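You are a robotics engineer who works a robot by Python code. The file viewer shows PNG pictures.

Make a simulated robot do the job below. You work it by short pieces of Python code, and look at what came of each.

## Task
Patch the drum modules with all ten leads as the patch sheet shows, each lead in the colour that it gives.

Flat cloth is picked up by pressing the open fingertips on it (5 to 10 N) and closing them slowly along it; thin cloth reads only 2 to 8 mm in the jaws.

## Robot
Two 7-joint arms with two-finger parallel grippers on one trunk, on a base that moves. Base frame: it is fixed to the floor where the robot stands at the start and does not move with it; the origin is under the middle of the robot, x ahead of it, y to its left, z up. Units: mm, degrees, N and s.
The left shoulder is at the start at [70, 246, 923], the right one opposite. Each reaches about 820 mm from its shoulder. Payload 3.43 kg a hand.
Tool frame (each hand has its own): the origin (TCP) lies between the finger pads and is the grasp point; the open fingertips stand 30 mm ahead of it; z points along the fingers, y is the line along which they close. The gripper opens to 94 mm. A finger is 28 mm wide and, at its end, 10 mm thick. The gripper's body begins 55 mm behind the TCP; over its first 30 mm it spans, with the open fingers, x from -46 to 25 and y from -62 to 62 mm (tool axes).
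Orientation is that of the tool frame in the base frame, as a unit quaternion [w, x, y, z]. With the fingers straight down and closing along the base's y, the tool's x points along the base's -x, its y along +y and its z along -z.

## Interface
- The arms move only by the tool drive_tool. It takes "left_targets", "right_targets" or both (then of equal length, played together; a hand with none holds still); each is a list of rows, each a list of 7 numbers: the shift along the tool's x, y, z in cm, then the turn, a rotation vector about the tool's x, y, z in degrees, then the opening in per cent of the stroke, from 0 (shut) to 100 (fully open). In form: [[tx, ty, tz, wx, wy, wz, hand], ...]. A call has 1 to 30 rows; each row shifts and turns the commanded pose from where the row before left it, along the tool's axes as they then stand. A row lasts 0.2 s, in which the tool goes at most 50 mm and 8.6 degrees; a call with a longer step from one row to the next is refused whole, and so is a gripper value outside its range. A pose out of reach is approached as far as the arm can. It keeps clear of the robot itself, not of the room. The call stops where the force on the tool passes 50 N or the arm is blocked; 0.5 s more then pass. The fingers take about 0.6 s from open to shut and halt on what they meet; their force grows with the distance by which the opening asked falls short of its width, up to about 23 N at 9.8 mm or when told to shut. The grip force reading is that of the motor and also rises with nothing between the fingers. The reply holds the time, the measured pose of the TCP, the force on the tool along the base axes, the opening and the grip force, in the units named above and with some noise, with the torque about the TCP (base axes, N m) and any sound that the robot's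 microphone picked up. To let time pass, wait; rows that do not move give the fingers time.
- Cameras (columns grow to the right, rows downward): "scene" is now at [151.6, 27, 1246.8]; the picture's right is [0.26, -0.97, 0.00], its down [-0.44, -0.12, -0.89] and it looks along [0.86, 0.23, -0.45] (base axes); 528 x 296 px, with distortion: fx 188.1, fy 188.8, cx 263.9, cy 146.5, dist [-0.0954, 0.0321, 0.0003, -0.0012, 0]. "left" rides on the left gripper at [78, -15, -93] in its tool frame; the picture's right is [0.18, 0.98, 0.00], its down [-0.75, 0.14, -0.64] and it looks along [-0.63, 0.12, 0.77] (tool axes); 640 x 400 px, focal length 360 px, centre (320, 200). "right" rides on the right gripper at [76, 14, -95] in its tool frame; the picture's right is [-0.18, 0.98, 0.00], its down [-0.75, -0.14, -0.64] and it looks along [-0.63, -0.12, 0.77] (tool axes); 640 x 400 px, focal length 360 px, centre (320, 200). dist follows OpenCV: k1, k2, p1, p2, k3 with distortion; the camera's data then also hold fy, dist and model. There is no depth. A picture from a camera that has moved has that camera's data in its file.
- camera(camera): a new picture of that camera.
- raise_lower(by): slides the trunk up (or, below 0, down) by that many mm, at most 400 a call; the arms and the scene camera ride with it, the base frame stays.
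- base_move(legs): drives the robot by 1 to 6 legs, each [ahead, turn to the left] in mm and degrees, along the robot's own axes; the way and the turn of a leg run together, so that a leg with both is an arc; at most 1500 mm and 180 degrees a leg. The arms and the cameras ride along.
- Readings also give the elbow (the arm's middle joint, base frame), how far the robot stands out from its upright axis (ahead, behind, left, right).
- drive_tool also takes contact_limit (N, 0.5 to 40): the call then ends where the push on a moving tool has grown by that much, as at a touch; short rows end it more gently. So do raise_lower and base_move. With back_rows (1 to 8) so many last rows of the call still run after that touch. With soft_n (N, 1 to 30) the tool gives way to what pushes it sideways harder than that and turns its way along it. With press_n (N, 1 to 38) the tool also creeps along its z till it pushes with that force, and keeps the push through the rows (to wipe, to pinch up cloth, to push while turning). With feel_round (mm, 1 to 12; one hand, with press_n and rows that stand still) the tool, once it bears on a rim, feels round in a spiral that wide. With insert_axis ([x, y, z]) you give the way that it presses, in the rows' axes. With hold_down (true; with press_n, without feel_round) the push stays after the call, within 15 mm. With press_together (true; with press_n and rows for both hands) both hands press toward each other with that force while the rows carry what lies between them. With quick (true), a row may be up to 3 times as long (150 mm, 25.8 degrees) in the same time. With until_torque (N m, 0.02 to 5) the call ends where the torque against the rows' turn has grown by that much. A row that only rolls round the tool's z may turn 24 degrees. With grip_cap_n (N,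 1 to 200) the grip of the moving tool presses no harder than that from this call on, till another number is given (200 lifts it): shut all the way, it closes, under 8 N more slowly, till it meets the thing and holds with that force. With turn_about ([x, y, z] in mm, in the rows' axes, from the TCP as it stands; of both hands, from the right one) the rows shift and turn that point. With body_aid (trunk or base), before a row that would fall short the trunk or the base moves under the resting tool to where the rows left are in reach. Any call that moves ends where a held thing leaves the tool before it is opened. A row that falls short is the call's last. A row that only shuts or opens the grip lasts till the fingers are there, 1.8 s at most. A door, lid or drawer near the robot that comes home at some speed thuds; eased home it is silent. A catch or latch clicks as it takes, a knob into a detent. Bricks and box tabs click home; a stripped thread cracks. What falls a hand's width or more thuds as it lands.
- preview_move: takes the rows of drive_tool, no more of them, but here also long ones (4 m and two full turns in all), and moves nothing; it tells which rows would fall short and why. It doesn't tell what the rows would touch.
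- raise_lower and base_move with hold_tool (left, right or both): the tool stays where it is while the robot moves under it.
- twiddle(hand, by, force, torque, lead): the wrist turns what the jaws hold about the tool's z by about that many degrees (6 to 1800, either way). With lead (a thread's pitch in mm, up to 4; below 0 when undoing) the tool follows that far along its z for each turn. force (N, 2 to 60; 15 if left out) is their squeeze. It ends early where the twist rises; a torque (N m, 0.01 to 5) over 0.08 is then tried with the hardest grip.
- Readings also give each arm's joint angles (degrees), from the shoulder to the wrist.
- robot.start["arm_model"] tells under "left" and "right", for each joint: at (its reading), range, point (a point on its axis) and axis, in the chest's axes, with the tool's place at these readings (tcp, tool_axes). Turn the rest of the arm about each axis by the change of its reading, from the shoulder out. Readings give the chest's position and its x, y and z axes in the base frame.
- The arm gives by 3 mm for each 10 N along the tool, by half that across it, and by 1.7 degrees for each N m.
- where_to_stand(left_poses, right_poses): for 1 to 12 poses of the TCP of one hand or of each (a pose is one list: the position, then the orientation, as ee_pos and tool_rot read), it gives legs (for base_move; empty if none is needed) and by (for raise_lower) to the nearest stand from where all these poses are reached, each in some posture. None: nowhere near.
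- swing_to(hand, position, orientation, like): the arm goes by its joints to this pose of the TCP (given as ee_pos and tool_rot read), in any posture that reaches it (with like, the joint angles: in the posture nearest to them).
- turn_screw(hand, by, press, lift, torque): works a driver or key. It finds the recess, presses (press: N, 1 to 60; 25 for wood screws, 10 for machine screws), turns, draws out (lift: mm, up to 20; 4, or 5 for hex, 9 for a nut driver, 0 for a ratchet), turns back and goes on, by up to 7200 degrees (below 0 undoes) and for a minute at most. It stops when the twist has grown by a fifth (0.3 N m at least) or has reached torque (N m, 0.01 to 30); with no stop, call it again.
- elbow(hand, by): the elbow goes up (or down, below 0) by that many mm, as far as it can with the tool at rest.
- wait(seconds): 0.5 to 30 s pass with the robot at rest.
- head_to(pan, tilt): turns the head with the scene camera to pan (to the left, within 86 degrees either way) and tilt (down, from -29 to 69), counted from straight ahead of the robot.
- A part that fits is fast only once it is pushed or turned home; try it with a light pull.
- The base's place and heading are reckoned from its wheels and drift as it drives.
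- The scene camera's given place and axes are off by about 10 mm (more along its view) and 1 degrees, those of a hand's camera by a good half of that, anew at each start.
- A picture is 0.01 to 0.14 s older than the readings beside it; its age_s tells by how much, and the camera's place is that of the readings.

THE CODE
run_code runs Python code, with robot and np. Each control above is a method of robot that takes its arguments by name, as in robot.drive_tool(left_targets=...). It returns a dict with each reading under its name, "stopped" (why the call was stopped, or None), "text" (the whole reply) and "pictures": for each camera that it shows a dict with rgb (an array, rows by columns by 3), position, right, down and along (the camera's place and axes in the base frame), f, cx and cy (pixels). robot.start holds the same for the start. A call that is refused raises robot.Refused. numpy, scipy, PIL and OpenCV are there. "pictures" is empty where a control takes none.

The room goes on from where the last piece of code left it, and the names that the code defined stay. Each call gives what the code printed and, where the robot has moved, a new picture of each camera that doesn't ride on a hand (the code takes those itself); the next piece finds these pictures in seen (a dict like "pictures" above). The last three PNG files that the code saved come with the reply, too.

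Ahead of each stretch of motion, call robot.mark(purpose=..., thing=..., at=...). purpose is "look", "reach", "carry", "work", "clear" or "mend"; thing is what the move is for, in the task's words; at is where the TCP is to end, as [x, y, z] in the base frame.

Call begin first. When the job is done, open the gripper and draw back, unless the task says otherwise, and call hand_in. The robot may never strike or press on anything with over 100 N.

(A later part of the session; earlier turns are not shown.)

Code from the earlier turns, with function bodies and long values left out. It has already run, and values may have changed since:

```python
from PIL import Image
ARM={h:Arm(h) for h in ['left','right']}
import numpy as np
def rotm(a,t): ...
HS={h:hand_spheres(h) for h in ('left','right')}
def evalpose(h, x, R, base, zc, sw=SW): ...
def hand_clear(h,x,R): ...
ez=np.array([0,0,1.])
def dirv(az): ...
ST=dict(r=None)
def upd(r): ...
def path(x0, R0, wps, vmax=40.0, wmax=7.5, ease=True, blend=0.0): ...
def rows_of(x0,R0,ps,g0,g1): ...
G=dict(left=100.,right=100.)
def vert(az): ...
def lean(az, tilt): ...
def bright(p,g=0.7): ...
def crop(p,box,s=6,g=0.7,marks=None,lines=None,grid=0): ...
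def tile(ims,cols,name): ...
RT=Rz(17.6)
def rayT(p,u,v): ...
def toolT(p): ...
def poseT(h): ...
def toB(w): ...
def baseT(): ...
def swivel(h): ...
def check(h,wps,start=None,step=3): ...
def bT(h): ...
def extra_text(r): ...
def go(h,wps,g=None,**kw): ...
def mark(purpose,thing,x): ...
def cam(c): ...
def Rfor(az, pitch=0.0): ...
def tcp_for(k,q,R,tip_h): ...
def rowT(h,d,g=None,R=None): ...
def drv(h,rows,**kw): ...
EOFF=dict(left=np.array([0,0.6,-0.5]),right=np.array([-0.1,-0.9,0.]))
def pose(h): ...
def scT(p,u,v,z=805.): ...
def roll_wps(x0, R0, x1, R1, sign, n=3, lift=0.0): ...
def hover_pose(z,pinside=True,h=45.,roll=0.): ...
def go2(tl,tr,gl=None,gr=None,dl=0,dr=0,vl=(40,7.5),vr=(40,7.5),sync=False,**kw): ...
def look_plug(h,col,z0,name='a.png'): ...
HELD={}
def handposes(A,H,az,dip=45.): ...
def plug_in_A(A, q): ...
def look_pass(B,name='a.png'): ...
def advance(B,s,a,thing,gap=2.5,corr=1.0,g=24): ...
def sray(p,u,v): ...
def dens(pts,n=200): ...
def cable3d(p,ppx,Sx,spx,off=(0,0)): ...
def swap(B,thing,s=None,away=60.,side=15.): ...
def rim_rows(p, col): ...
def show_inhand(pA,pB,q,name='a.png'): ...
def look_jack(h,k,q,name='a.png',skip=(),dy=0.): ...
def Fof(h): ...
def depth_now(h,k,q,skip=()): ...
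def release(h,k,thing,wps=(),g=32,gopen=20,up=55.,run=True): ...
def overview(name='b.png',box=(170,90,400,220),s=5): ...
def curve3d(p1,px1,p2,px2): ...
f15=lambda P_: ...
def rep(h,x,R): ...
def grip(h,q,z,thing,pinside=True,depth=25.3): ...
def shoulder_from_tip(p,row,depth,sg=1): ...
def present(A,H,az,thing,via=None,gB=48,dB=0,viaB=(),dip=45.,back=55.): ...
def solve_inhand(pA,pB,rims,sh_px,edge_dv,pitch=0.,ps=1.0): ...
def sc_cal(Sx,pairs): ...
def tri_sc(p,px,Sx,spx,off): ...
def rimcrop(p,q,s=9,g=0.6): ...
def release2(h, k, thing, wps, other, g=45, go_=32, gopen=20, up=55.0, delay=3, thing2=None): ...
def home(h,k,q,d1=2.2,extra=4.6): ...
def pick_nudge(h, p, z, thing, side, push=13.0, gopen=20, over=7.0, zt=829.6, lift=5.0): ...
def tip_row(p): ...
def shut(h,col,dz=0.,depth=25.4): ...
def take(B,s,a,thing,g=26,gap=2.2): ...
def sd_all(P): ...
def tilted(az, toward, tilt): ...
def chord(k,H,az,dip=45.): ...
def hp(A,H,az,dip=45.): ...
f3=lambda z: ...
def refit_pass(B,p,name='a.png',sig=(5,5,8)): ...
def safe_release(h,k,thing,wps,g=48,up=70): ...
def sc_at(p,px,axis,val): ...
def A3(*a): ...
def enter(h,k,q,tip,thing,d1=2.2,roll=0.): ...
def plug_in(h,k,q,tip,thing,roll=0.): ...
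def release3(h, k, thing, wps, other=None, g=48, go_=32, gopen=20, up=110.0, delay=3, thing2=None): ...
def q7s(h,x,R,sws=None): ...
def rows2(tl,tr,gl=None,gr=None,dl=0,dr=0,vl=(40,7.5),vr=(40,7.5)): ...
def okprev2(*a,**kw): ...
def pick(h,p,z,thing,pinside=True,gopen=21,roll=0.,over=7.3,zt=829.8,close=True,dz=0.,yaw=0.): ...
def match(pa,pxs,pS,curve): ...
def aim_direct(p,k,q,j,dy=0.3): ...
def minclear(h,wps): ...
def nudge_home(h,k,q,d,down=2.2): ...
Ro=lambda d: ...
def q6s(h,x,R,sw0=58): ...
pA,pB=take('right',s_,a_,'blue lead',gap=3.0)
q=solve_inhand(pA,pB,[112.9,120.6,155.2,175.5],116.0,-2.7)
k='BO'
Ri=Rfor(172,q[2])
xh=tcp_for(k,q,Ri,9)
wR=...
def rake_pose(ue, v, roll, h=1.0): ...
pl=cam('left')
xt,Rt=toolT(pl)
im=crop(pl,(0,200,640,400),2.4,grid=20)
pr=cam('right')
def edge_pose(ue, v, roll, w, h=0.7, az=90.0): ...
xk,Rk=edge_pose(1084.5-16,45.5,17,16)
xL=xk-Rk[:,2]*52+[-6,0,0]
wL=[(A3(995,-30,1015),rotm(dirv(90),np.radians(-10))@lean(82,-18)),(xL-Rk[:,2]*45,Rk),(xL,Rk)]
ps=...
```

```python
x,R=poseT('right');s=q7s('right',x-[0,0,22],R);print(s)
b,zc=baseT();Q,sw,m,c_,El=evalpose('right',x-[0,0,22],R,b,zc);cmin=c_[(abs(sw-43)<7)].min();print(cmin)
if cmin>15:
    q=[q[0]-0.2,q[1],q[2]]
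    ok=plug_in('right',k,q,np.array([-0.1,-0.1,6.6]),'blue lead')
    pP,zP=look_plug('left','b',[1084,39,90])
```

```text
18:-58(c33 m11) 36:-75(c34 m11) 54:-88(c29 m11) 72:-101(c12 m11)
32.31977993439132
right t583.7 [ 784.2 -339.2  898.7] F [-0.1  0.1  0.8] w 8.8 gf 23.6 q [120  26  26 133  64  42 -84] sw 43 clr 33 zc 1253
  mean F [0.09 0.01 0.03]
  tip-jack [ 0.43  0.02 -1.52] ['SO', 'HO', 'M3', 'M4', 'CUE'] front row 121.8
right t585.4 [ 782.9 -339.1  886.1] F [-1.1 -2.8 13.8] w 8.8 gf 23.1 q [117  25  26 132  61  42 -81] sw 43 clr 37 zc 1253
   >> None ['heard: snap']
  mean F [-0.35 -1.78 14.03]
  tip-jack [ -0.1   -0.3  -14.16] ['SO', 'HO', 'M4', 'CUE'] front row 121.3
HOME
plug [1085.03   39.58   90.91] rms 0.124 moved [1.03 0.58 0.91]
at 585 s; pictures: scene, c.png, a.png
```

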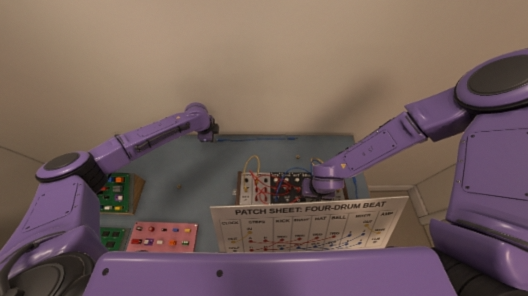

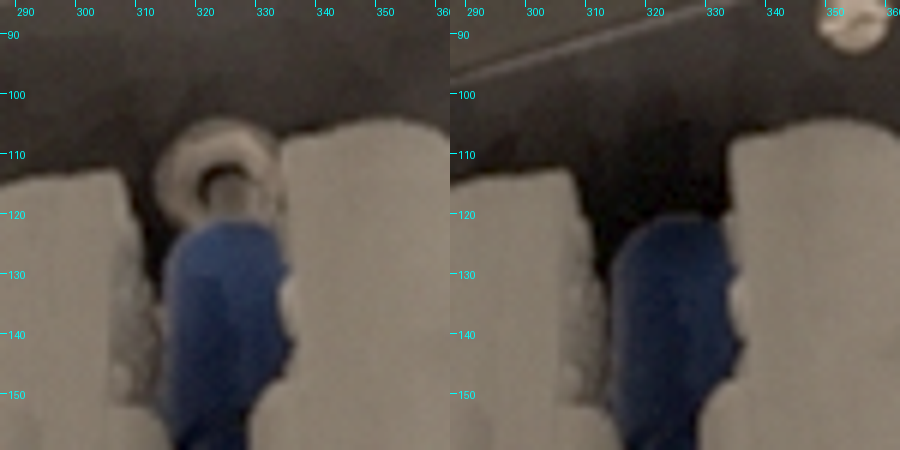

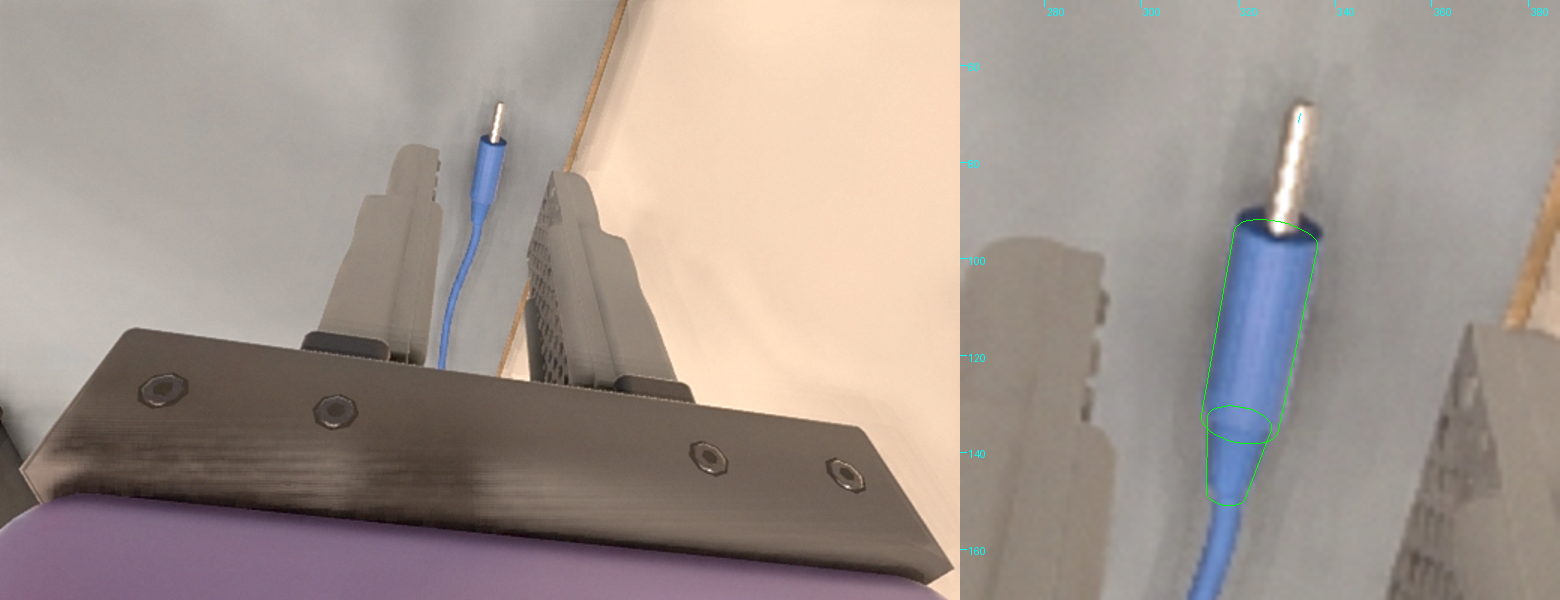

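```python
H=A3(1003,-115,1168);azH=90
a,(xA,RA),(xB,RB)=hp('left',H,azH)
xr,Rr=poseT('right');w0=(A3(865,-330,1062),vert(165))
wR=[(xr+[0,0,50],Rr),(xr+[32,2,112],tilted(172,180,5)),w0]+roll_wps(*w0,xB-115*a+[-10,0,0],RB,+1,n=3,lift=25)
mc=minclear('right',wR);print(mc)
if mc[0]>22:
  r=release3('right','BO','blue lead',wR)
  if r:
    pP,zP=look_plug('left','b',zP)
    xt,Rt=toolT(pP);xf,_=poseT('left');off=xf-xt;off[2]=-EOFF['left'][2]
    uc=zP[0];vt=zP[1]+0.8+5.5
    xk,Rk=edge_pose(uc-16.5,vt,17,16,h=1.0,az=zP[2]);x1=xk+off;up=-Rk[:,2]
    mark('reach','blue lead',x1)
    ps_=path(xf,Rt,[(x1+up*16,Rk)],20,7.5,ease=False)+[(x1+up*7,Rk,1),(x1+up*2,Rk,1),(x1,Rk,1)]
    drv('left',rows_of(xf,Rt,ps_,G['left'],17)+[[0,0,0,0,0,0,17]]*2);c=cam('left')
    tile([Image.fromarray(bright(c)).resize((960,600)),crop(c,(255,70,405,220),4,grid=20)],2,'a.png');ps=overview()
```

```text
(np.float64(18.1), 3, 37)
at 585 s; pictures: none, as the robot has not moved
```

```python
def who(h,x,R):
    s=HS[h];d=sd_all(s[:,:3]@R.T+x);b_=min(((float((v-s[:,3]).min()),k_,s[int((v-s[:,3]).argmin())].tolist()) for k_,v in d.items()));return b_
for dz in (0,25,50): print(who('right',xr+[0,0,dz],Rr))
```

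```text
(40.346694249990634, 'sheet', [0.0, 0.0, -190.0, 62.0])
(27.87258312831699, 'sheet', [0.0, 0.0, -190.0, 62.0])
(17.482727700785347, 'sheet', [0.0, 0.0, -190.0, 62.0])
at 585 s; pictures: none, as the robot has not moved
```

```python
wR=[(xr+[1,0,22],tilted(172,180,1.5)@np.eye(3)),(xr+[12,-1,62],tilted(172,180,5)),(xr+[38,2,118],tilted(172,180,6)),w0]+roll_wps(*w0,xB-115*a+[-10,0,0],RB,+1,n=3,lift=25)
mc=minclear('right',wR);print(mc)
if mc[0]>24:
  r=release3('right','BO','blue lead',wR)
  if r:
    pP,zP=look_plug('left','b',zP)
    xt,Rt=toolT(pP);xf,_=poseT('left');off=xf-xt;off[2]=-EOFF['left'][2]
    uc=zP[0];vt=zP[1]+0.8+5.5
    xk,Rk=edge_pose(uc-16.5,vt,17,16,h=1.0,az=zP[2]);x1=xk+off;up=-Rk[:,2]
    mark('reach','blue lead',x1)
    ps_=path(xf,Rt,[(x1+up*16,Rk)],20,7.5,ease=False)+[(x1+up*7,Rk,1),(x1+up*2,Rk,1),(x1,Rk,1)]
    drv('left',rows_of(xf,Rt,ps_,G['left'],17)+[[0,0,0,0,0,0,17]]*2);c=cam('left');print(x1)
    tile([Image.fromarray(bright(c)).resize((960,600)),crop(c,(255,70,405,220),4,grid=20)],2,'a.png');ps=overview()
```

```text
(np.float64(33.2), 8, 37)
right preview: every row is in reach
right t590.3 [ 994.7 -225.1 1276.5] F [-0.6  0.1 -0.9] w 45.1 gf 0.1 q [135  34  55  89 145  69 -80] sw 59 clr 67 zc 1253
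plug [1083.13   40.05   90.72] rms 0.127 moved [-1.9   0.47 -0.18]
left t591.8 [1074.1   48.1  835.7] F [ 0.4 -0.2  0.2] w 16.2 gf 0.1 q [  63   37   91   74 -102  -67  -25] sw -92 clr 44 zc 1253
[1074.86   47.2   835.45]
at 592 s; pictures: scene, a.png, b.png
```

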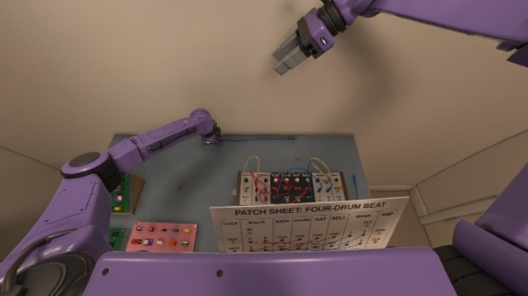

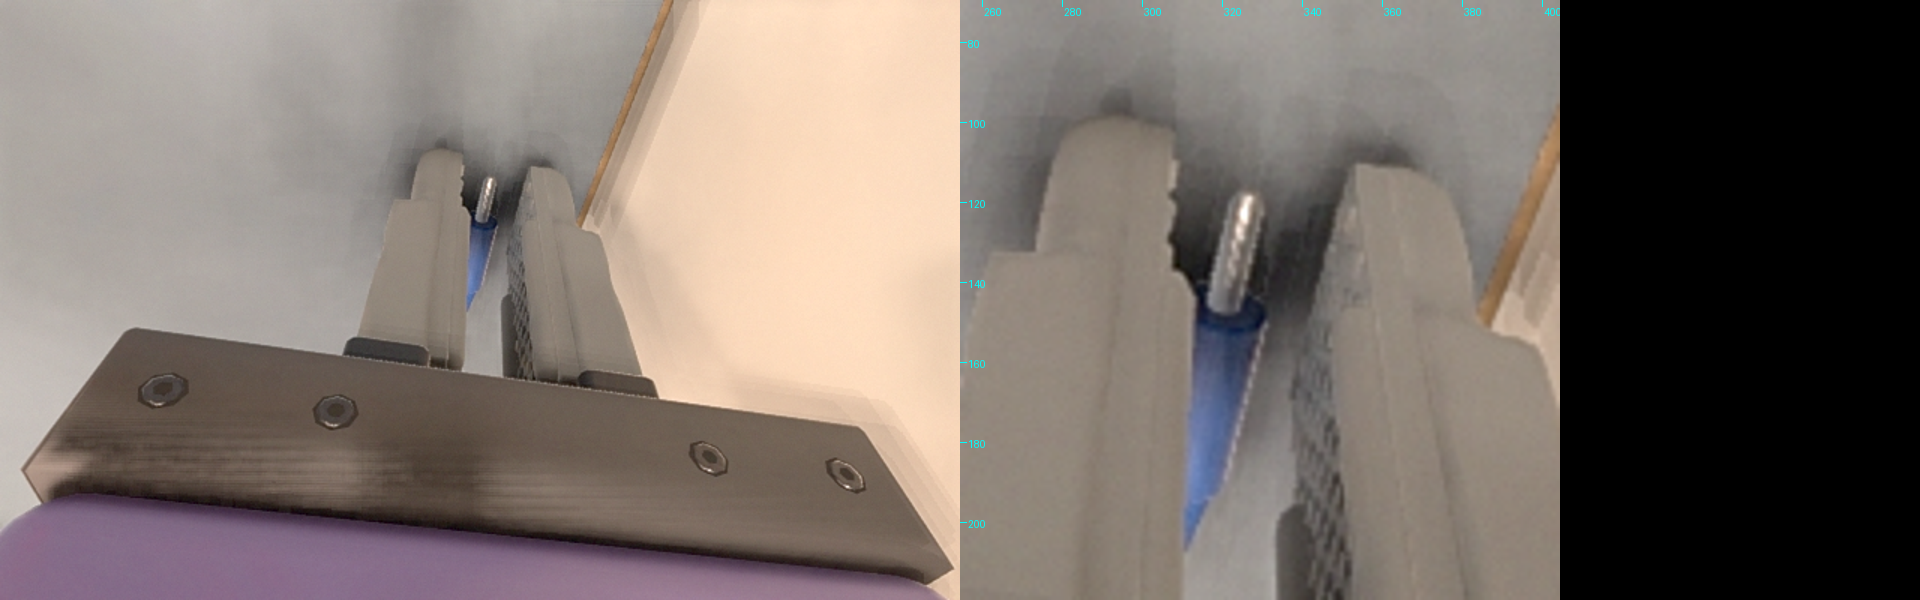

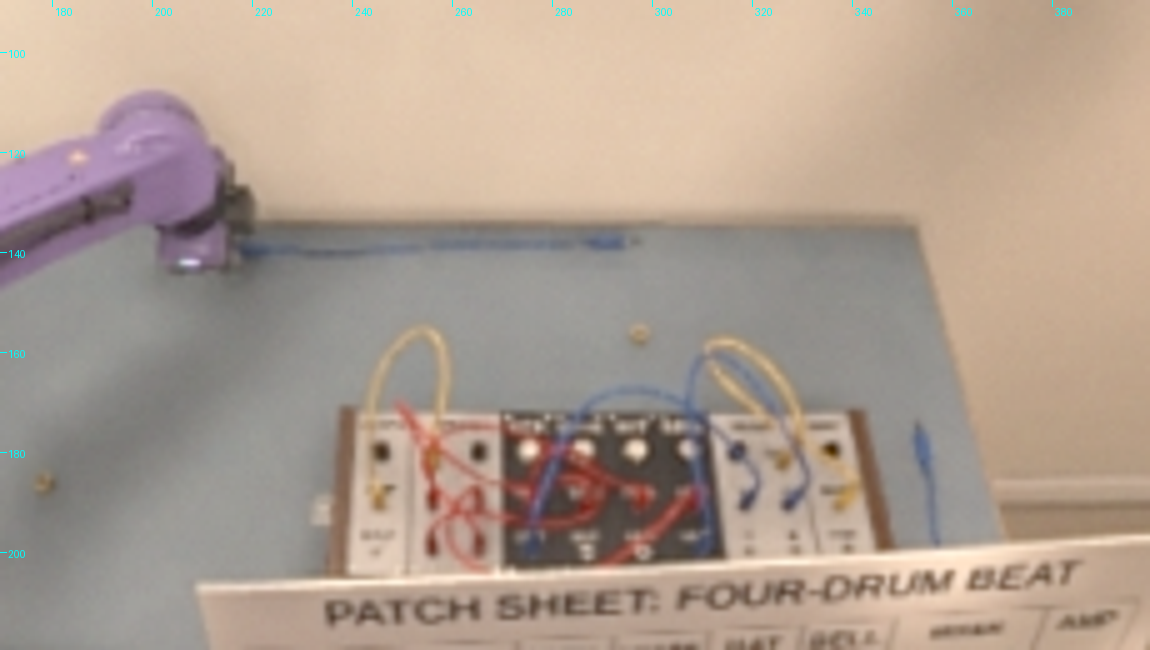

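```python
xf,Rt=poseT('left');ue=uc-16.5
ws=[edge_pose(ue-d,vt,r_,16,h=hh,az=zP[2]) for d,r_,hh in ((3.5,15,0.9),(8.5,12,0.8),(14,9,0.8),(20,6,0.7),(26,4,0.6),(29,3,0.5))]
d0=xf-xk
d0[2]=min(d0[2],0.7)
ps_=[(w[0]+d0,w[1],1) for w in ws];mark('work','blue lead',ps_[-1][0])
drv('left',rows_of(xf,Rt,ps_,17,17)+[[0,0,0,0,0,0,17]]);c=cam('left')
tile([Image.fromarray(bright(c)).resize((960,600)),crop(c,(255,70,405,220),4,grid=20)],2,'a.png')
```

```text
left t593.5 [1053.3   48.7  832.5] F [-0.2  0.2 -0.5] w 16.2 gf 0.1 q [ 64  34  92  67 -85 -80 -30] sw -93 clr 20 zc 1253
at 593 s; pictures: scene, a.png
```

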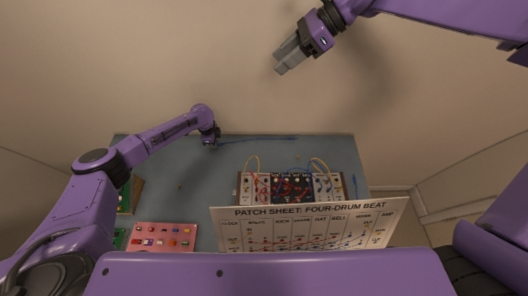

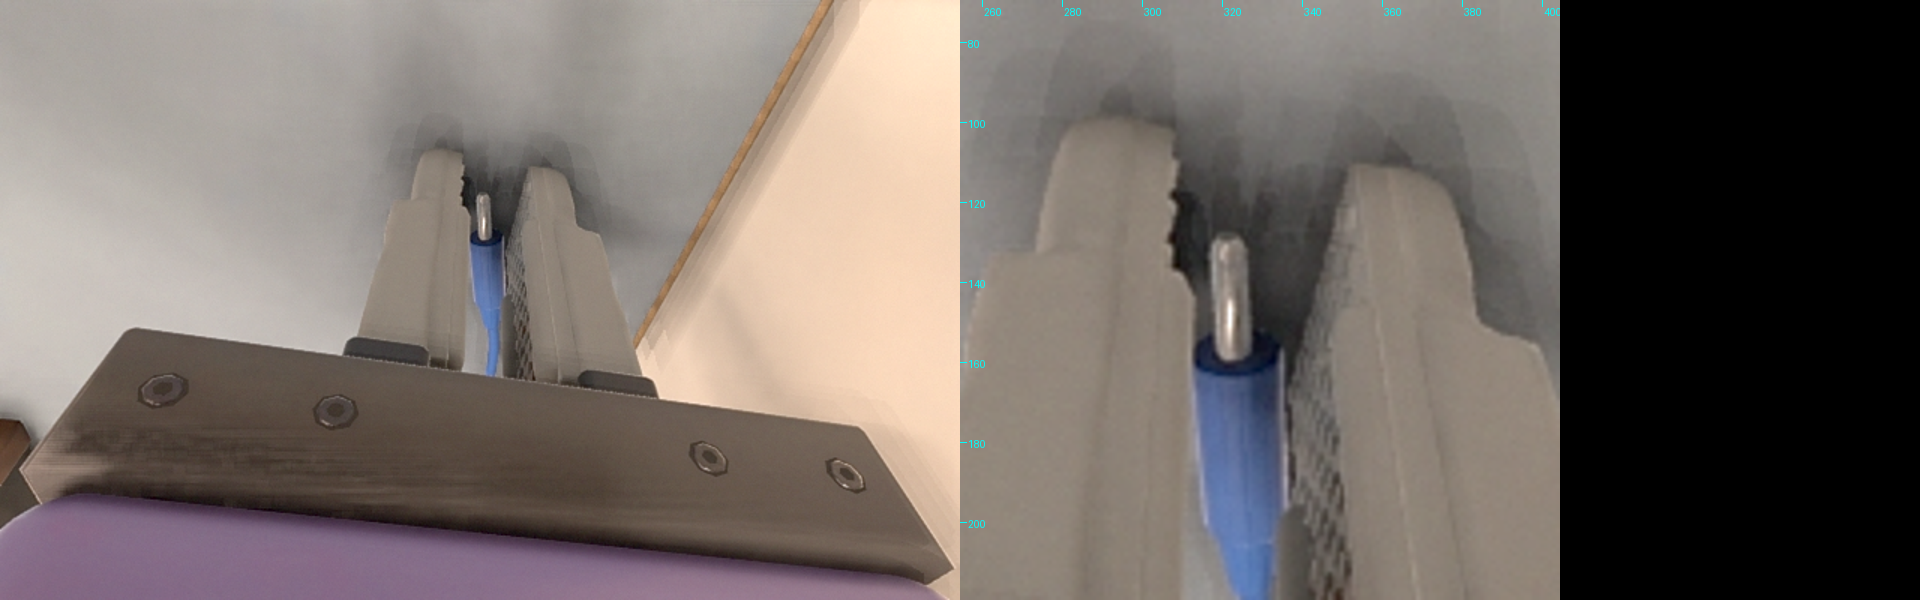

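```python
mark('reach','blue lead',poseT('left')[0]+[0,-2.5,-1])
drv('left',[[-0.28,0.03,0.1,0,0,-6,17],[0,0,0,0,0,0,17],[0,0,0,0,0,0,17]])
c=shut('left','b',dz=0,depth=26.6)
```

```text
left t594.1 [1054.2   45.7  832. ] F [-1.1 -0.7 -0.2] w 16.2 gf 0.0 q [ 64  33  92  66 -84 -80 -24] sw -92 clr 19 zc 1253
left t595.1 [1053.4   46.   831.4] F [ 0.4 -0.7 -0.2] w 8.8 gf 23.1 q [ 64  33  91  66 -84 -80 -24] sw -92 clr 19 zc 1253
at 595 s; pictures: scene, c.png
```

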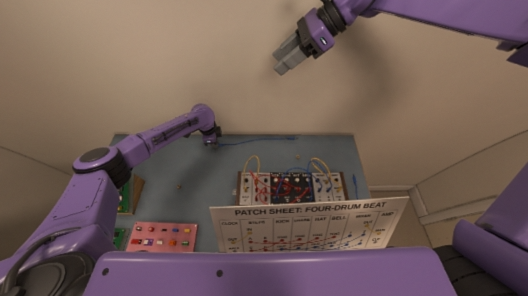

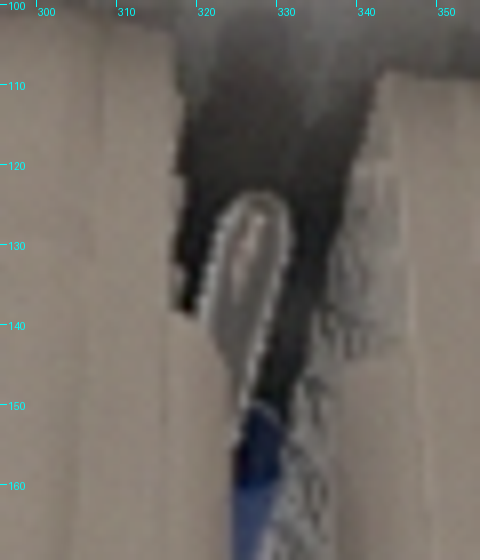

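```python
HELD['left']['s']=np.array([shoulder_from_tip(c,123.3,26.6),0,26.6]);print(HELD['left'])
x,R=poseT('left')
via=[(x+[-12,-8,58],R),(A3(1028,-10,1010),Ro(-3)@lean(94,-15)),(A3(1014,-62,1120),lean(91,-34))]
pB,s_,a_=present('left',H,azH,'blue lead',via=via,dB=11);ps=overview(box=(170,60,400,220))
```

```text
{'s': array([-6.31,  0.  , 26.6 ]), 'sg': 1, 'col': 'b'}
left preview: every row is in reach
right preview: every row is in reach
left t598.5 [1004.8  -92.4 1184.5] F [-0.2 -0.2 -0.5] w 8.8 gf 22.9 q [ 79  44 114  94 -41 -88 -17] sw -107 clr 58 zc 1251
right t598.5 [1003.3 -180.6 1235.1] F [ 1.  -0.  -0.6] w 45.1 gf 0.1 q [126  30  60  88 142  62 -74] sw 61 clr 59 zc 1251
offset [-0.62 -0.34] rms 0.085 in taker [ 0.69  0.78 93.28] [-0.   -0.01  1.  ]
at 601 s; pictures: scene, a.png, b.png
```

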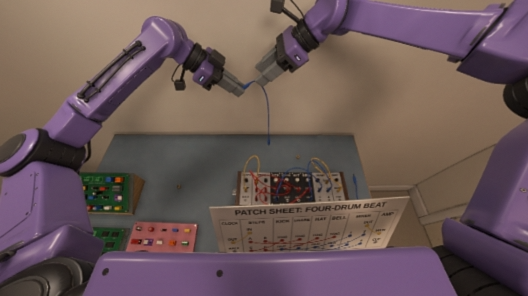

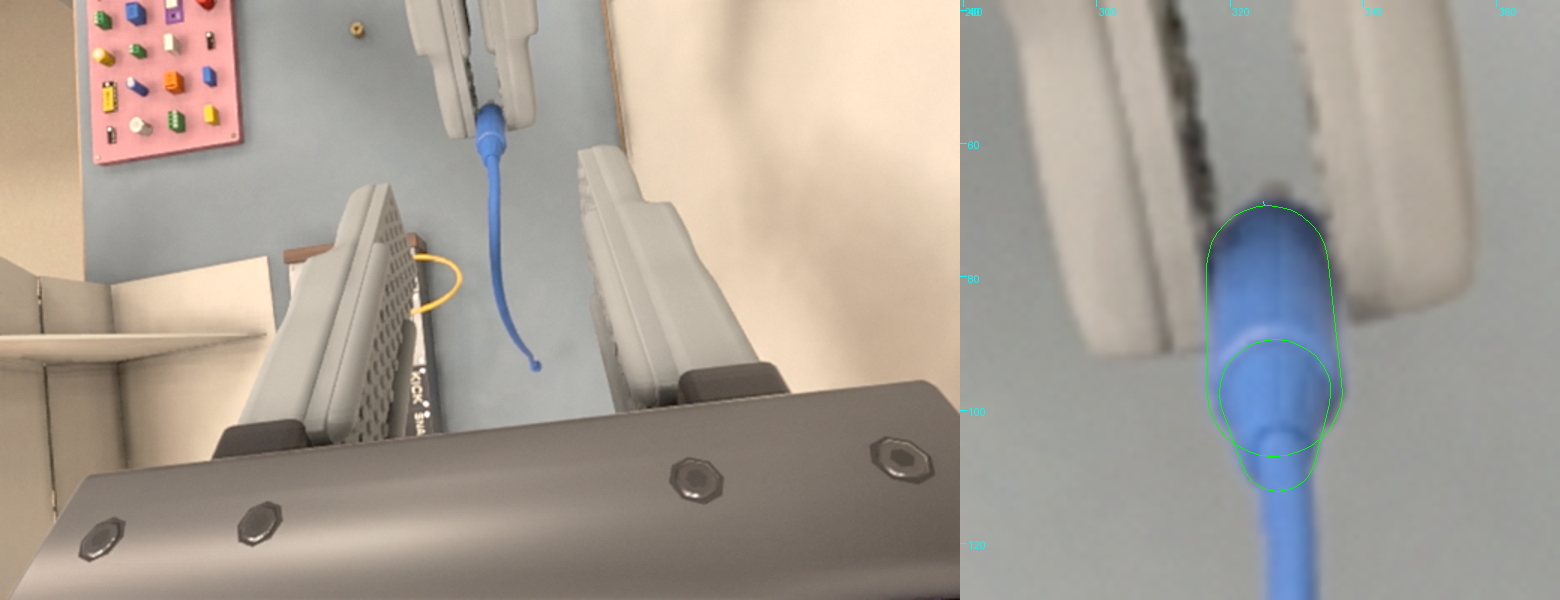

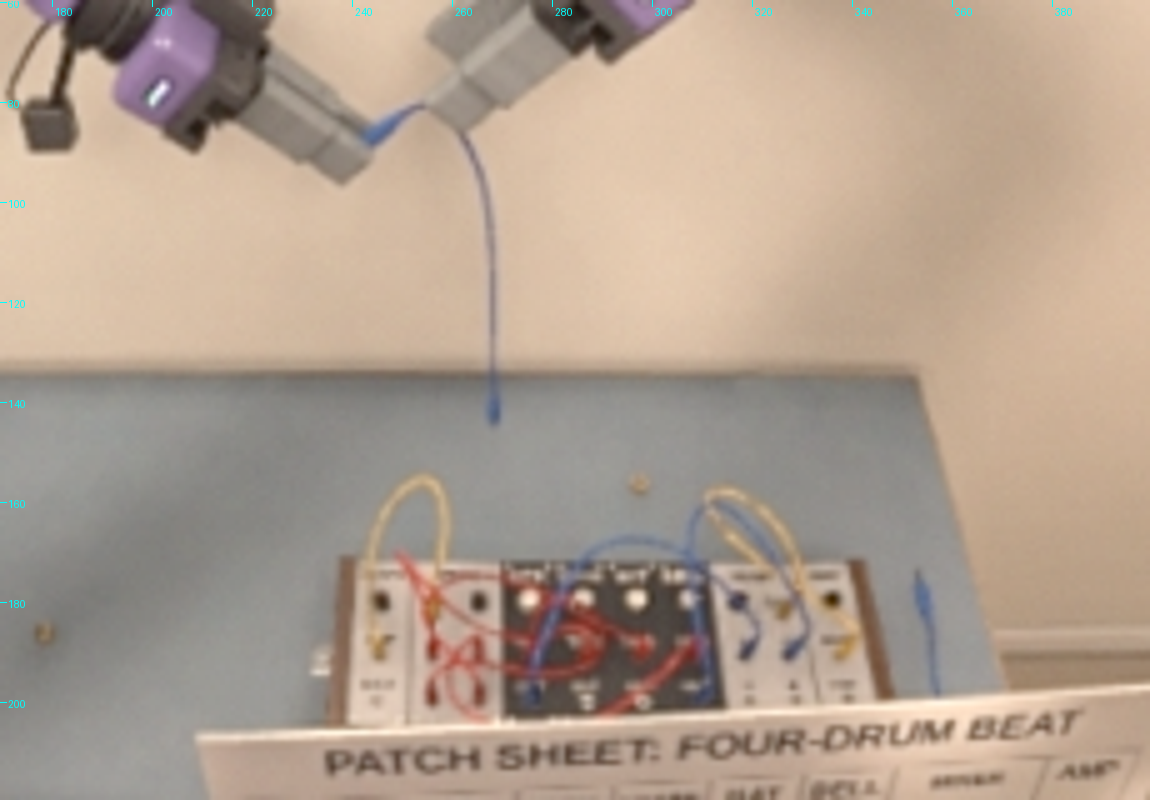

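```python
pA,pB=take('right',s_,a_,'blue lead',gap=3.2)
```

```text
right t602.9 [1004.6 -143.6 1197.5] F [-0.3 -0.6  0.4] w 24.2 gf 0.1 q [122  25  61  87 142  55 -71] sw 59 clr 58 zc 1251
offset [-0.46  1.05] rms 0.135 in taker [ 0.8  -0.27 41.31] [ 0.01 -0.    1.  ]
right t603.8 [1005.5 -143.5 1197.2] F [ 0.9  0.  -0.4] w 9.0 gf 23.6 q [122  25  61  87 142  55 -71] sw 59 clr 58 zc 1251
left t605.7 [1005.8  -39.1 1213.1] F [-0.  -1.1  0.3] w 29.7 gf 0.0 q [ 83  50 115  92 -33 -94 -19] sw -106 clr 57 zc 1251
right t605.7 [1005.4 -143.6 1197.1] F [-0.1 -0.5 -0.2] w 8.9 gf 22.9 q [122  25  61  87 142  55 -71] sw 59 clr 58 zc 1251
(np.float64(116.15678001870775), 326)
A finger marks [[295.61583403208067, 147.58360809797946], [327.10499905449115, 153.01982441070587], [298.2958016545978, 124.1048269125656], [326.72375745771063, 129.23379450357675]] A shoulder [315.32 122.07] B rims [112.19 119.41 153.16 173.07]
at 606 s; pictures: scene, b.png, a.png
```

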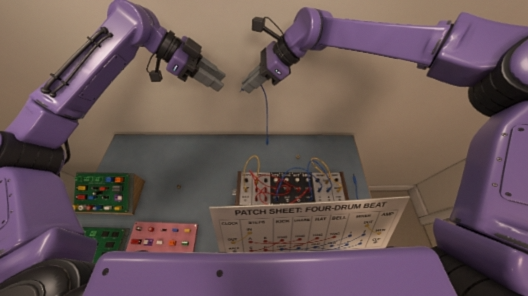

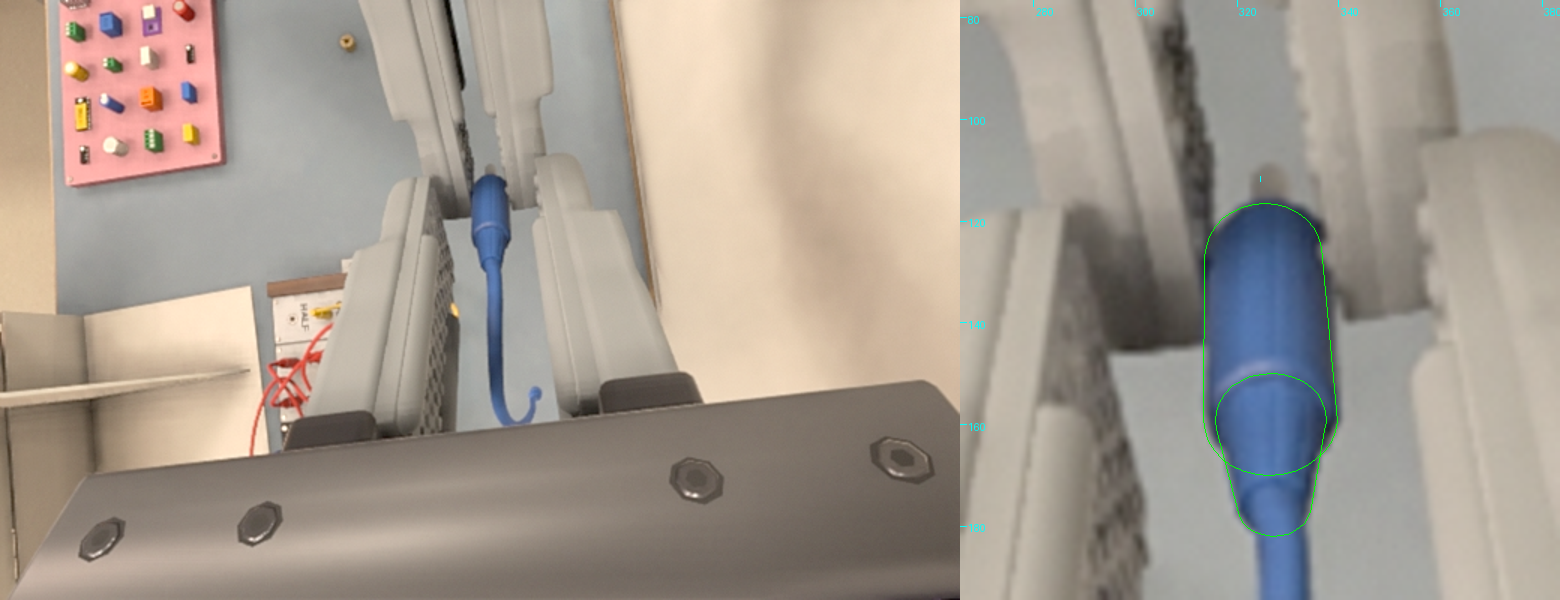

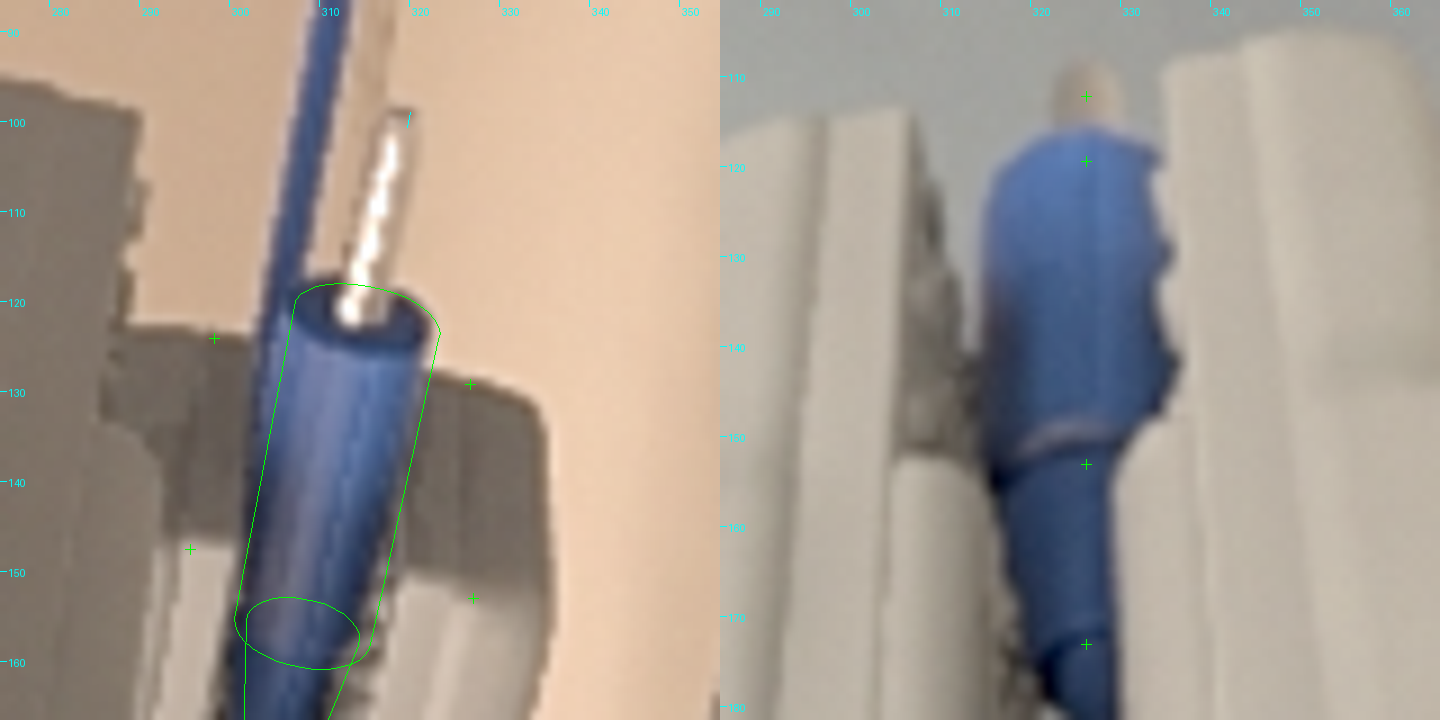

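```python
q=solve_inhand(pA,pB,[107.8,115.7,150.5,171.6],121.4,-1.3)
HS_old={h:HS[h].copy() for h in HS}
for h in HS:
    s=HS[h].copy();m_=abs(s[:,1])==54;s[m_,1]=np.sign(s[m_,1])*42;HS[h]=s   # measured body: +-47 (+3), the fingers are never opened wide here
k='M4'
for az in (215,222,228,234,240):
    Ri=Rfor(az,q[2]);xh=tcp_for(k,q,Ri,9);print(az,[ (round(w[0]),w[1],w[2]) for w in (who('right',xh,Ri),who('right',xh-[0,0,24],Ri))],q7s('right',xh,Ri))
```

```text
in hand [ 1.53 40.83  1.53] res [ 0.2   0.21  0.33 -0.83  0.17  1.53]
215 [(25, 'rib2', [86.0, 16.0, -103.0, 24.0]), (24, 'rib2', [86.0, 16.0, -103.0, 24.0])] 18:-118(c21 m6) 36:-135(c18 m6)
222 [(27, 'sheet', [0.0, 0.0, -190.0, 62.0]), (29, 'rib2', [17.0, 42.0, -63.0, 8.0])] 18:-125(c22 m6) 36:-142(c18 m6)
228 [(27, 'sheet', [0.0, 0.0, -190.0, 62.0]), (27, 'rib2', [17.0, 42.0, -63.0, 8.0])] 18:-132(c22 m6) 36:-149(c18 m6)
234 [(27, 'sheet', [0.0, 0.0, -190.0, 62.0]), (26, 'rib2', [17.0, 42.0, -63.0, 8.0])] 18:-139(c22 m6) 36:-155(c18 m6)
240 [(28, 'sheet', [0.0, 0.0, -190.0, 62.0]), (25, 'rib2', [17.0, 42.0, -63.0, 8.0])] 18:-145(c23 m6) 36:-161(c19 m6)
at 606 s; pictures: none, as the robot has not moved
```

```python
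Ri=Rfor(224,q[2]);xh=tcp_for(k,q,Ri,9)
wR=[(A3(980,-180,1187),tilted(135,90,24)),(A3(948,-205,1157),tilted(174,90,8)),(A3(925,-225,1116),vert(194)),(A3(885,-298,1066),vert(206)),(A3(838,-368,1040),tilted(214,200,5)),(A3(800,-405,985),tilted(220,190,7)),(xh+[3,1,36],Rfor(223,q[2])@np.eye(3)),(xh,Ri)]
wR[-2]=(wR[-2][0],rotm(np.cross(-ez,dirv(180)),np.radians(4))@wR[-2][1])
def bysw(h,x,R):
    b,zc=baseT();e=evalpose(h,np.array(x,float),R,b,zc)
    if e is None: return '--'
    Q,sw,m,c,El=e;Q=np.degrees(Q);sg=1 if h=='right' else -1
    ok=(Q[:,5]*sg>0)&(Q[:,0]>0)&(sw*sg>15)&(sw*sg<75)
    return ' '.join('%d:c%d m%d'%(sw[i],c[i],m[i]) for i in np.where(ok)[0]),np.round(Q[np.where(ok)[0][3]]).astype(int).tolist()
for w in wR[3:]+[(xh-[0,0,24],Ri)]: print(np.round(w[0]),bysw('right',*w))
print(np.degrees(ARM['right'].rng).round().tolist())
wL=[(A3(985,-40,1150),lean(82,-30)),(A3(975,-70,1030),lean(66,-12))]
print(minclear('right',wR));okprev2(wL,wR,dl=8,vr=(28,7.5))
```

```text
[ 885. -298. 1066.] ('24:c115 m1 29:c115 m5 36:c115 m8 42:c113 m10 48:c110 m12 54:c107 m12 59:c100 m12 66:c93 m12 72:c84 m11', [140, 26, 39, 120, 107, 63, -161])
Traceback (most recent call last):
  File "code199", line 10, in <module>
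    for w in wR[3:]+[(xh-[0,0,24],Ri)]: print(np.round(w[0]),bysw('right',*w))
                                                             ~~~~^^^^^^^^^^^^
  File "code199", line 9, in bysw
    return ' '.join('%d:c%d m%d'%(sw[i],c[i],m[i]) for i in np.where(ok)[0]),np.round(Q[np.where(ok)[0][3]]).astype(int).tolist()
                                                                                        ~~~~~~~~~~~~~~~^^^
IndexError: index 3 is out of bounds for axis 0 with size 3
at 606 s; pictures: none, as the robot has not moved
```

```python
def bysw(h,x,R):
    b,zc=baseT();e=evalpose(h,np.array(x,float),R,b,zc)
    if e is None: return '--'
    Q,sw,m,c,El=e;Q=np.degrees(Q);sg=1 if h=='right' else -1
    ok=np.where((Q[:,5]*sg>0)&(Q[:,0]>0)&(sw*sg>15)&(sw*sg<75))[0]
    return ' '.join('%d:c%d m%d'%(sw[i],c[i],m[i]) for i in ok),(np.round(Q[ok[len(ok)//2]]).astype(int).tolist() if len(ok) else None)
for w in wR[3:]+[(xh-[0,0,24],Ri)]: print(np.round(w[0]),bysw('right',*w))
print(np.degrees(ARM['right'].rng).round().tolist())
wL=[(A3(985,-40,1150),lean(82,-30)),(A3(975,-70,1030),lean(66,-12))]
print(minclear('right',wR));okprev2(wL,wR,dl=8,vr=(28,7.5))
```

```text
[ 885. -298. 1066.] ('24:c115 m1 29:c115 m5 36:c115 m8 42:c113 m10 48:c110 m12 54:c107 m12 59:c100 m12 66:c93 m12 72:c84 m11', [136, 30, 43, 120, 100, 68, -160])
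[ 838. -368. 1040.] ('18:c114 m0 54:c111 m0 59:c108 m0', [139, 44, 35, 130, 91, 72, -172])
[ 800. -405.  985.] ('18:c64 m0', [149, 15, 8, 136, 129, 33, 172])
[ 787. -411.  946.] ('18:c36 m3 24:c36 m5 29:c36 m5 36:c35 m5 42:c33 m5 48:c30 m5 54:c27 m3 59:c25 m1', [139, 40, 12, 138, 81, 44, -164])
[ 784. -412.  910.] ('18:c22 m6 24:c21 m6 29:c19 m6 36:c18 m6 42:c16 m6 48:c15 m6 54:c10 m6 59:c4 m6 66:c0 m6 72:c-5 m1', [128, 46, 15, 138, 60, 46, -153])
[ 784. -412.  886.] ('18:c27 m9 24:c26 m9 29:c25 m9 36:c22 m9 42:c17 m9 48:c11 m9 54:c6 m9 59:c2 m9 66:c-1 m8 72:c-3 m3', [122, 45, 16, 135, 55, 45, -150])
[[-66.0, 170.0], [-23.0, 147.0], [-147.0, 147.0], [2.0, 144.0], [-164.0, 164.0], [-164.0, 164.0], [-172.0, 172.0]]
(np.float64(26.0), 50, 52)
preview2: right hand would fall short: row 25 (row 25: joint 7 at its end (1 is at the shoulder); short by 8.0 mm and 1.0 degrees; another posture of the arm reaches the last pose; with body_aid the robot looks for a place from which the rows are in reach)
at 606 s; pictures: scene
```

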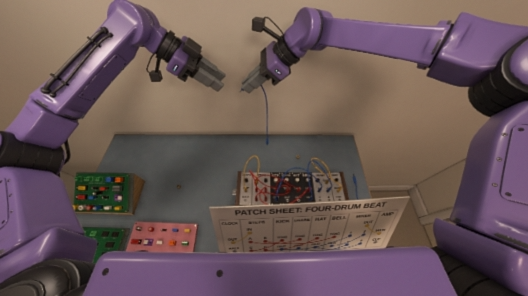

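```python
Ri=Rfor(222,q[2]);xh=tcp_for(k,q,Ri,9);Tl=lambda d:rotm(np.cross(-ez,dirv(180)),np.radians(d))
wR=[(A3(980,-180,1187),tilted(132,90,24)),(A3(948,-205,1157),tilted(170,90,8)),(A3(923,-222,1116),vert(188)),(A3(885,-298,1066),vert(196)),(A3(840,-366,1040),tilted(200,200,4)),(A3(802,-404,987),tilted(207,190,6)),(xh+[4,1,36],Tl(3.5)@Rfor(216,q[2]))]
mc=minclear('right',wR+[(xh,Ri)]);print(mc)
if okprev2(wL,wR+[(xh,Ri)],dl=8,vr=(28,7.5)) and mc[0]>23:
    mark('carry','blue lead',xh)
    go2(wL,wR,gl=32,gr=0,dl=8,vr=(28,7.5))
    p=cam('right');Image.fromarray(bright(p)).resize((960,600)).save('a.png');ps=overview()
    print(RT.T@np.array(ST['r']['right_elbow']))
```

```text
(np.float64(20.6), 44, 51)
preview2: every row is in reach
at 606 s; pictures: scene
```

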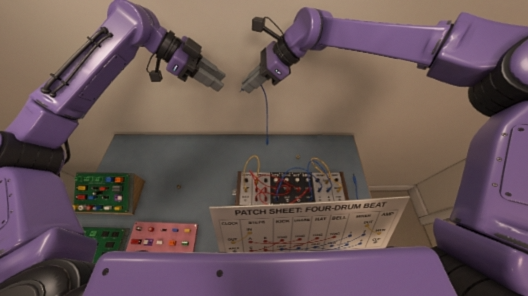

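```python
x,R=poseT('right')
for x_,R_,_ in path(x,R,wR+[(xh,Ri)],15,4)[36:]: 
    w=who('right',x_,R_);print(np.round(x_),round(w[0]),w[1:])
```

```text
[ 863. -331. 1054.] 53 ('sheet', [86.0, 16.0, -103.0, 24.0])
[ 856. -342. 1049.] 46 ('sheet', [86.0, 16.0, -103.0, 24.0])
[ 848. -354. 1045.] 38 ('sheet', [86.0, 16.0, -103.0, 24.0])
[ 840. -366. 1040.] 32 ('sheet', [86.0, 16.0, -103.0, 24.0])
[ 833. -373. 1030.] 26 ('sheet', [86.0, 16.0, -103.0, 24.0])
[ 825. -381. 1019.] 23 ('sheet', [86.0, 16.0, -103.0, 24.0])
[ 818. -388. 1009.] 22 ('sheet', [86.0, 16.0, -103.0, 24.0])
[ 810. -396.  998.] 21 ('sheet', [86.0, 16.0, -103.0, 24.0])
[ 803. -403.  988.] 21 ('sheet', [86.0, 16.0, -103.0, 24.0])
[ 798. -406.  974.] 23 ('sheet', [86.0, 16.0, -103.0, 24.0])
[ 793. -409.  960.] 26 ('sheet', [86.0, 16.0, -103.0, 24.0])
[ 788. -411.  947.] 29 ('sheet', [0.0, 0.0, -190.0, 62.0])
[ 787. -412.  932.] 26 ('sheet', [0.0, 0.0, -190.0, 62.0])
[ 785. -412.  917.] 26 ('sheet', [0.0, 0.0, -190.0, 62.0])
[ 784. -412.  910.] 27 ('sheet', [0.0, 0.0, -190.0, 62.0])
at 606 s; pictures: none, as the robot has not moved
```

```python
wR[4]=(A3(843,-366,1038),tilted(200,190,7));wR[5]=(A3(805,-404,985),tilted(207,185,9));wR[6]=(xh+[5,1,36],Tl(4.5)@Rfor(216,q[2]))
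mc=minclear('right',wR+[(xh,Ri)]);print(mc)
if okprev2(wL,wR+[(xh,Ri)],dl=8,vr=(28,7.5)) and mc[0]>23:
    mark('carry','blue lead',xh)
    go2(wL,wR,gl=32,gr=0,dl=8,vr=(28,7.5))
    p=cam('right');Image.fromarray(bright(p)).resize((960,600)).save('a.png');ps=overview()
    print(RT.T@np.array(ST['r']['right_elbow']))
```

```text
(np.float64(26.5), 49, 51)
preview2: every row is in reach
left t611.6 [ 973.2  -69.5 1032.4] F [ 0.8  0.1 -0.1] w 29.7 gf 0.0 q [  77   38  100   96  -56 -105  -24] sw -99 clr 72 zc 1252
right t611.6 [ 786.7 -409.8  945.5] F [-0.6 -0.  -0.3] w 8.9 gf 23.3 q [ 133   50   18  137   74   55 -162] sw 53 clr 33 zc 1252
[ 701.54 -636.63 1367.1 ]
at 613 s; pictures: scene, a.png, b.png
```

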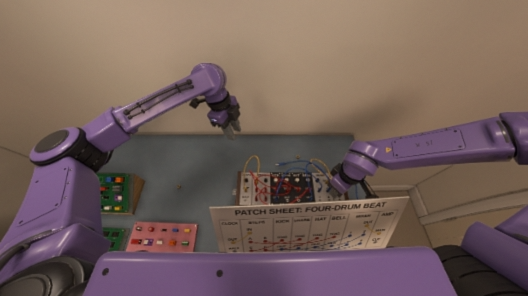

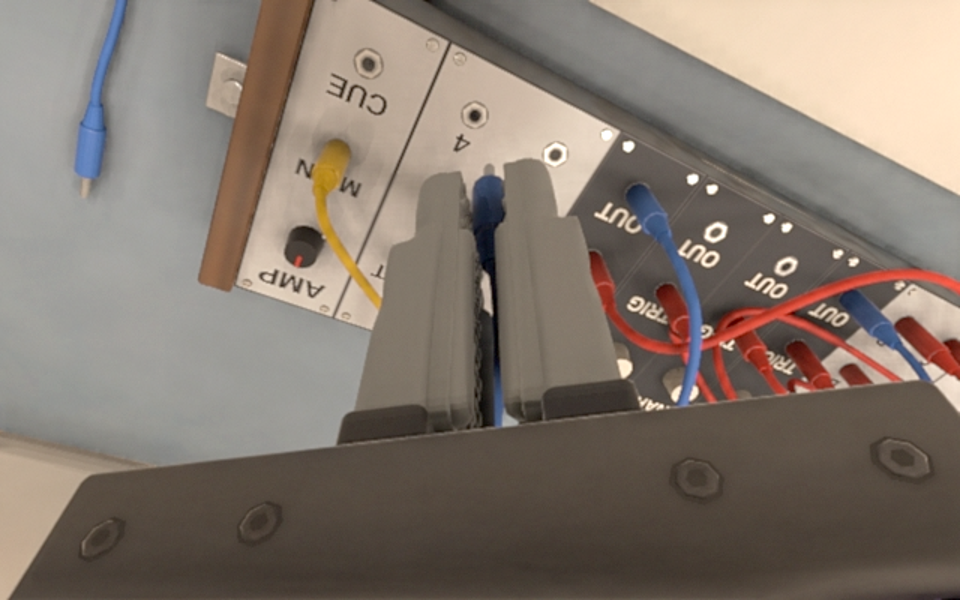

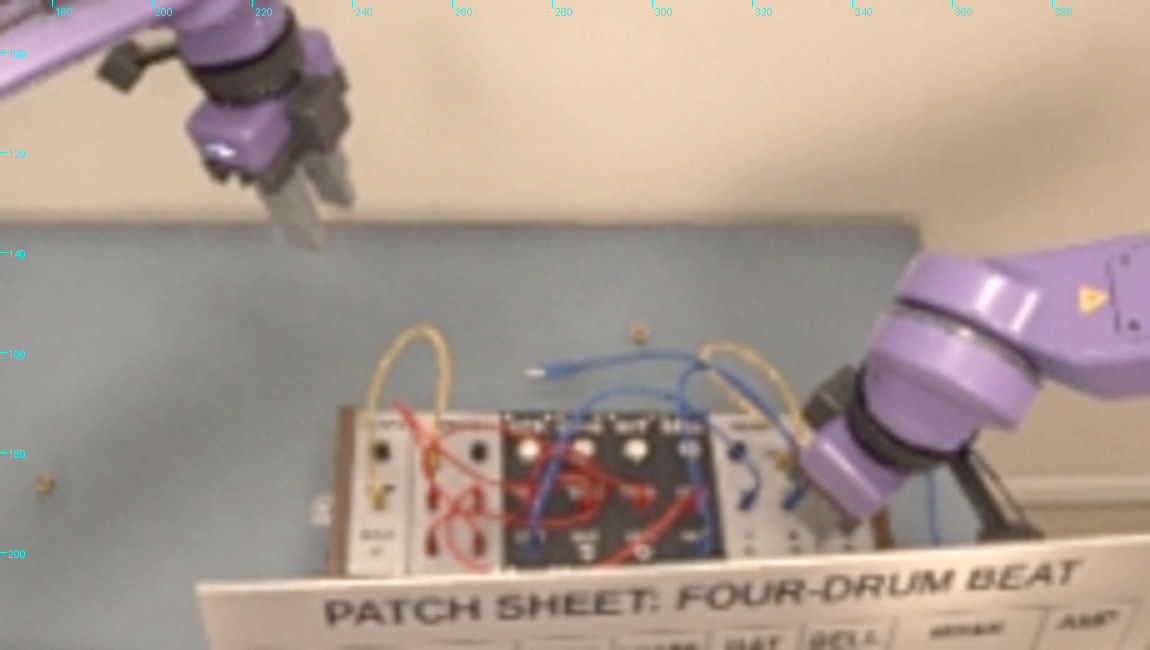

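```python
x,R=poseT('right');b,zc=baseT();Q,sw,m,c_,El=evalpose('right',x,R,b,zc);Qd=np.degrees(Q);ok_=(Qd[:,5]>0)&(Qd[:,0]>0)&(sw>15)&(sw<60)
print([(round(s),round(e[2])) for s,e in zip(sw[ok_],El[ok_])])
by=float(np.interp(30,sw[ok_],El[ok_][:,2])-np.interp(53,sw[ok_],El[ok_][:,2]));print(by)
mark('carry','blue lead',xh)
r=upd(robot.elbow(hand='right',by=round(by)));bT('right');extra_text(r)
if swivel('right')<40:
    go('right',[(xh,Ri)],vmax=18)
    pJ,tip,j=look_jack('right',k,q,dy=0.2);rimcrop(pJ,q).save('c.png');ps=overview()
    if k in j: print(aim_direct(pJ,k,q,j,0.2))
```

```text
[(18, 1453), (24, 1444), (30, 1432), (36, 1417), (42, 1401), (48, 1382), (54, 1362), (60, 1340)]
66.53744217465714
right t614.0 [ 787.2 -410.1  945.6] F [ 0.6 -0.1  0.2] w 8.9 gf 23.0 q [ 140   27    9  137   96   31 -159] sw 29 clr 42 zc 1254
right t615.8 [ 784.1 -412.2  909.2] F [0.5 0.4 0. ] w 8.9 gf 23.3 q [ 133   21    6  137   66   21 -131] sw 23 clr 23 zc 1253
{'SO': ([-1.4, 0.8], 1.12), 'HO': ([-1.6, 0.8], 1.3), 'CUE': ([-1.7, 0.9], 0.64)}
aim M4 [-1.6  0.6] 0.77
used ['SO', 'HO', 'CUE', 'M4'] e [ 1.44 -0.59  0.36 -0.1  -0.03  0.02] rms 0.16 tip-jack [0.55 0.12 8.55] axis [ 0.  0. -1.] front row 116.1 model [107.8 115.7 150.6 171. ]
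[0.64 0.34 8.23]
at 616 s; pictures: scene, a.png, c.png, b.png
```

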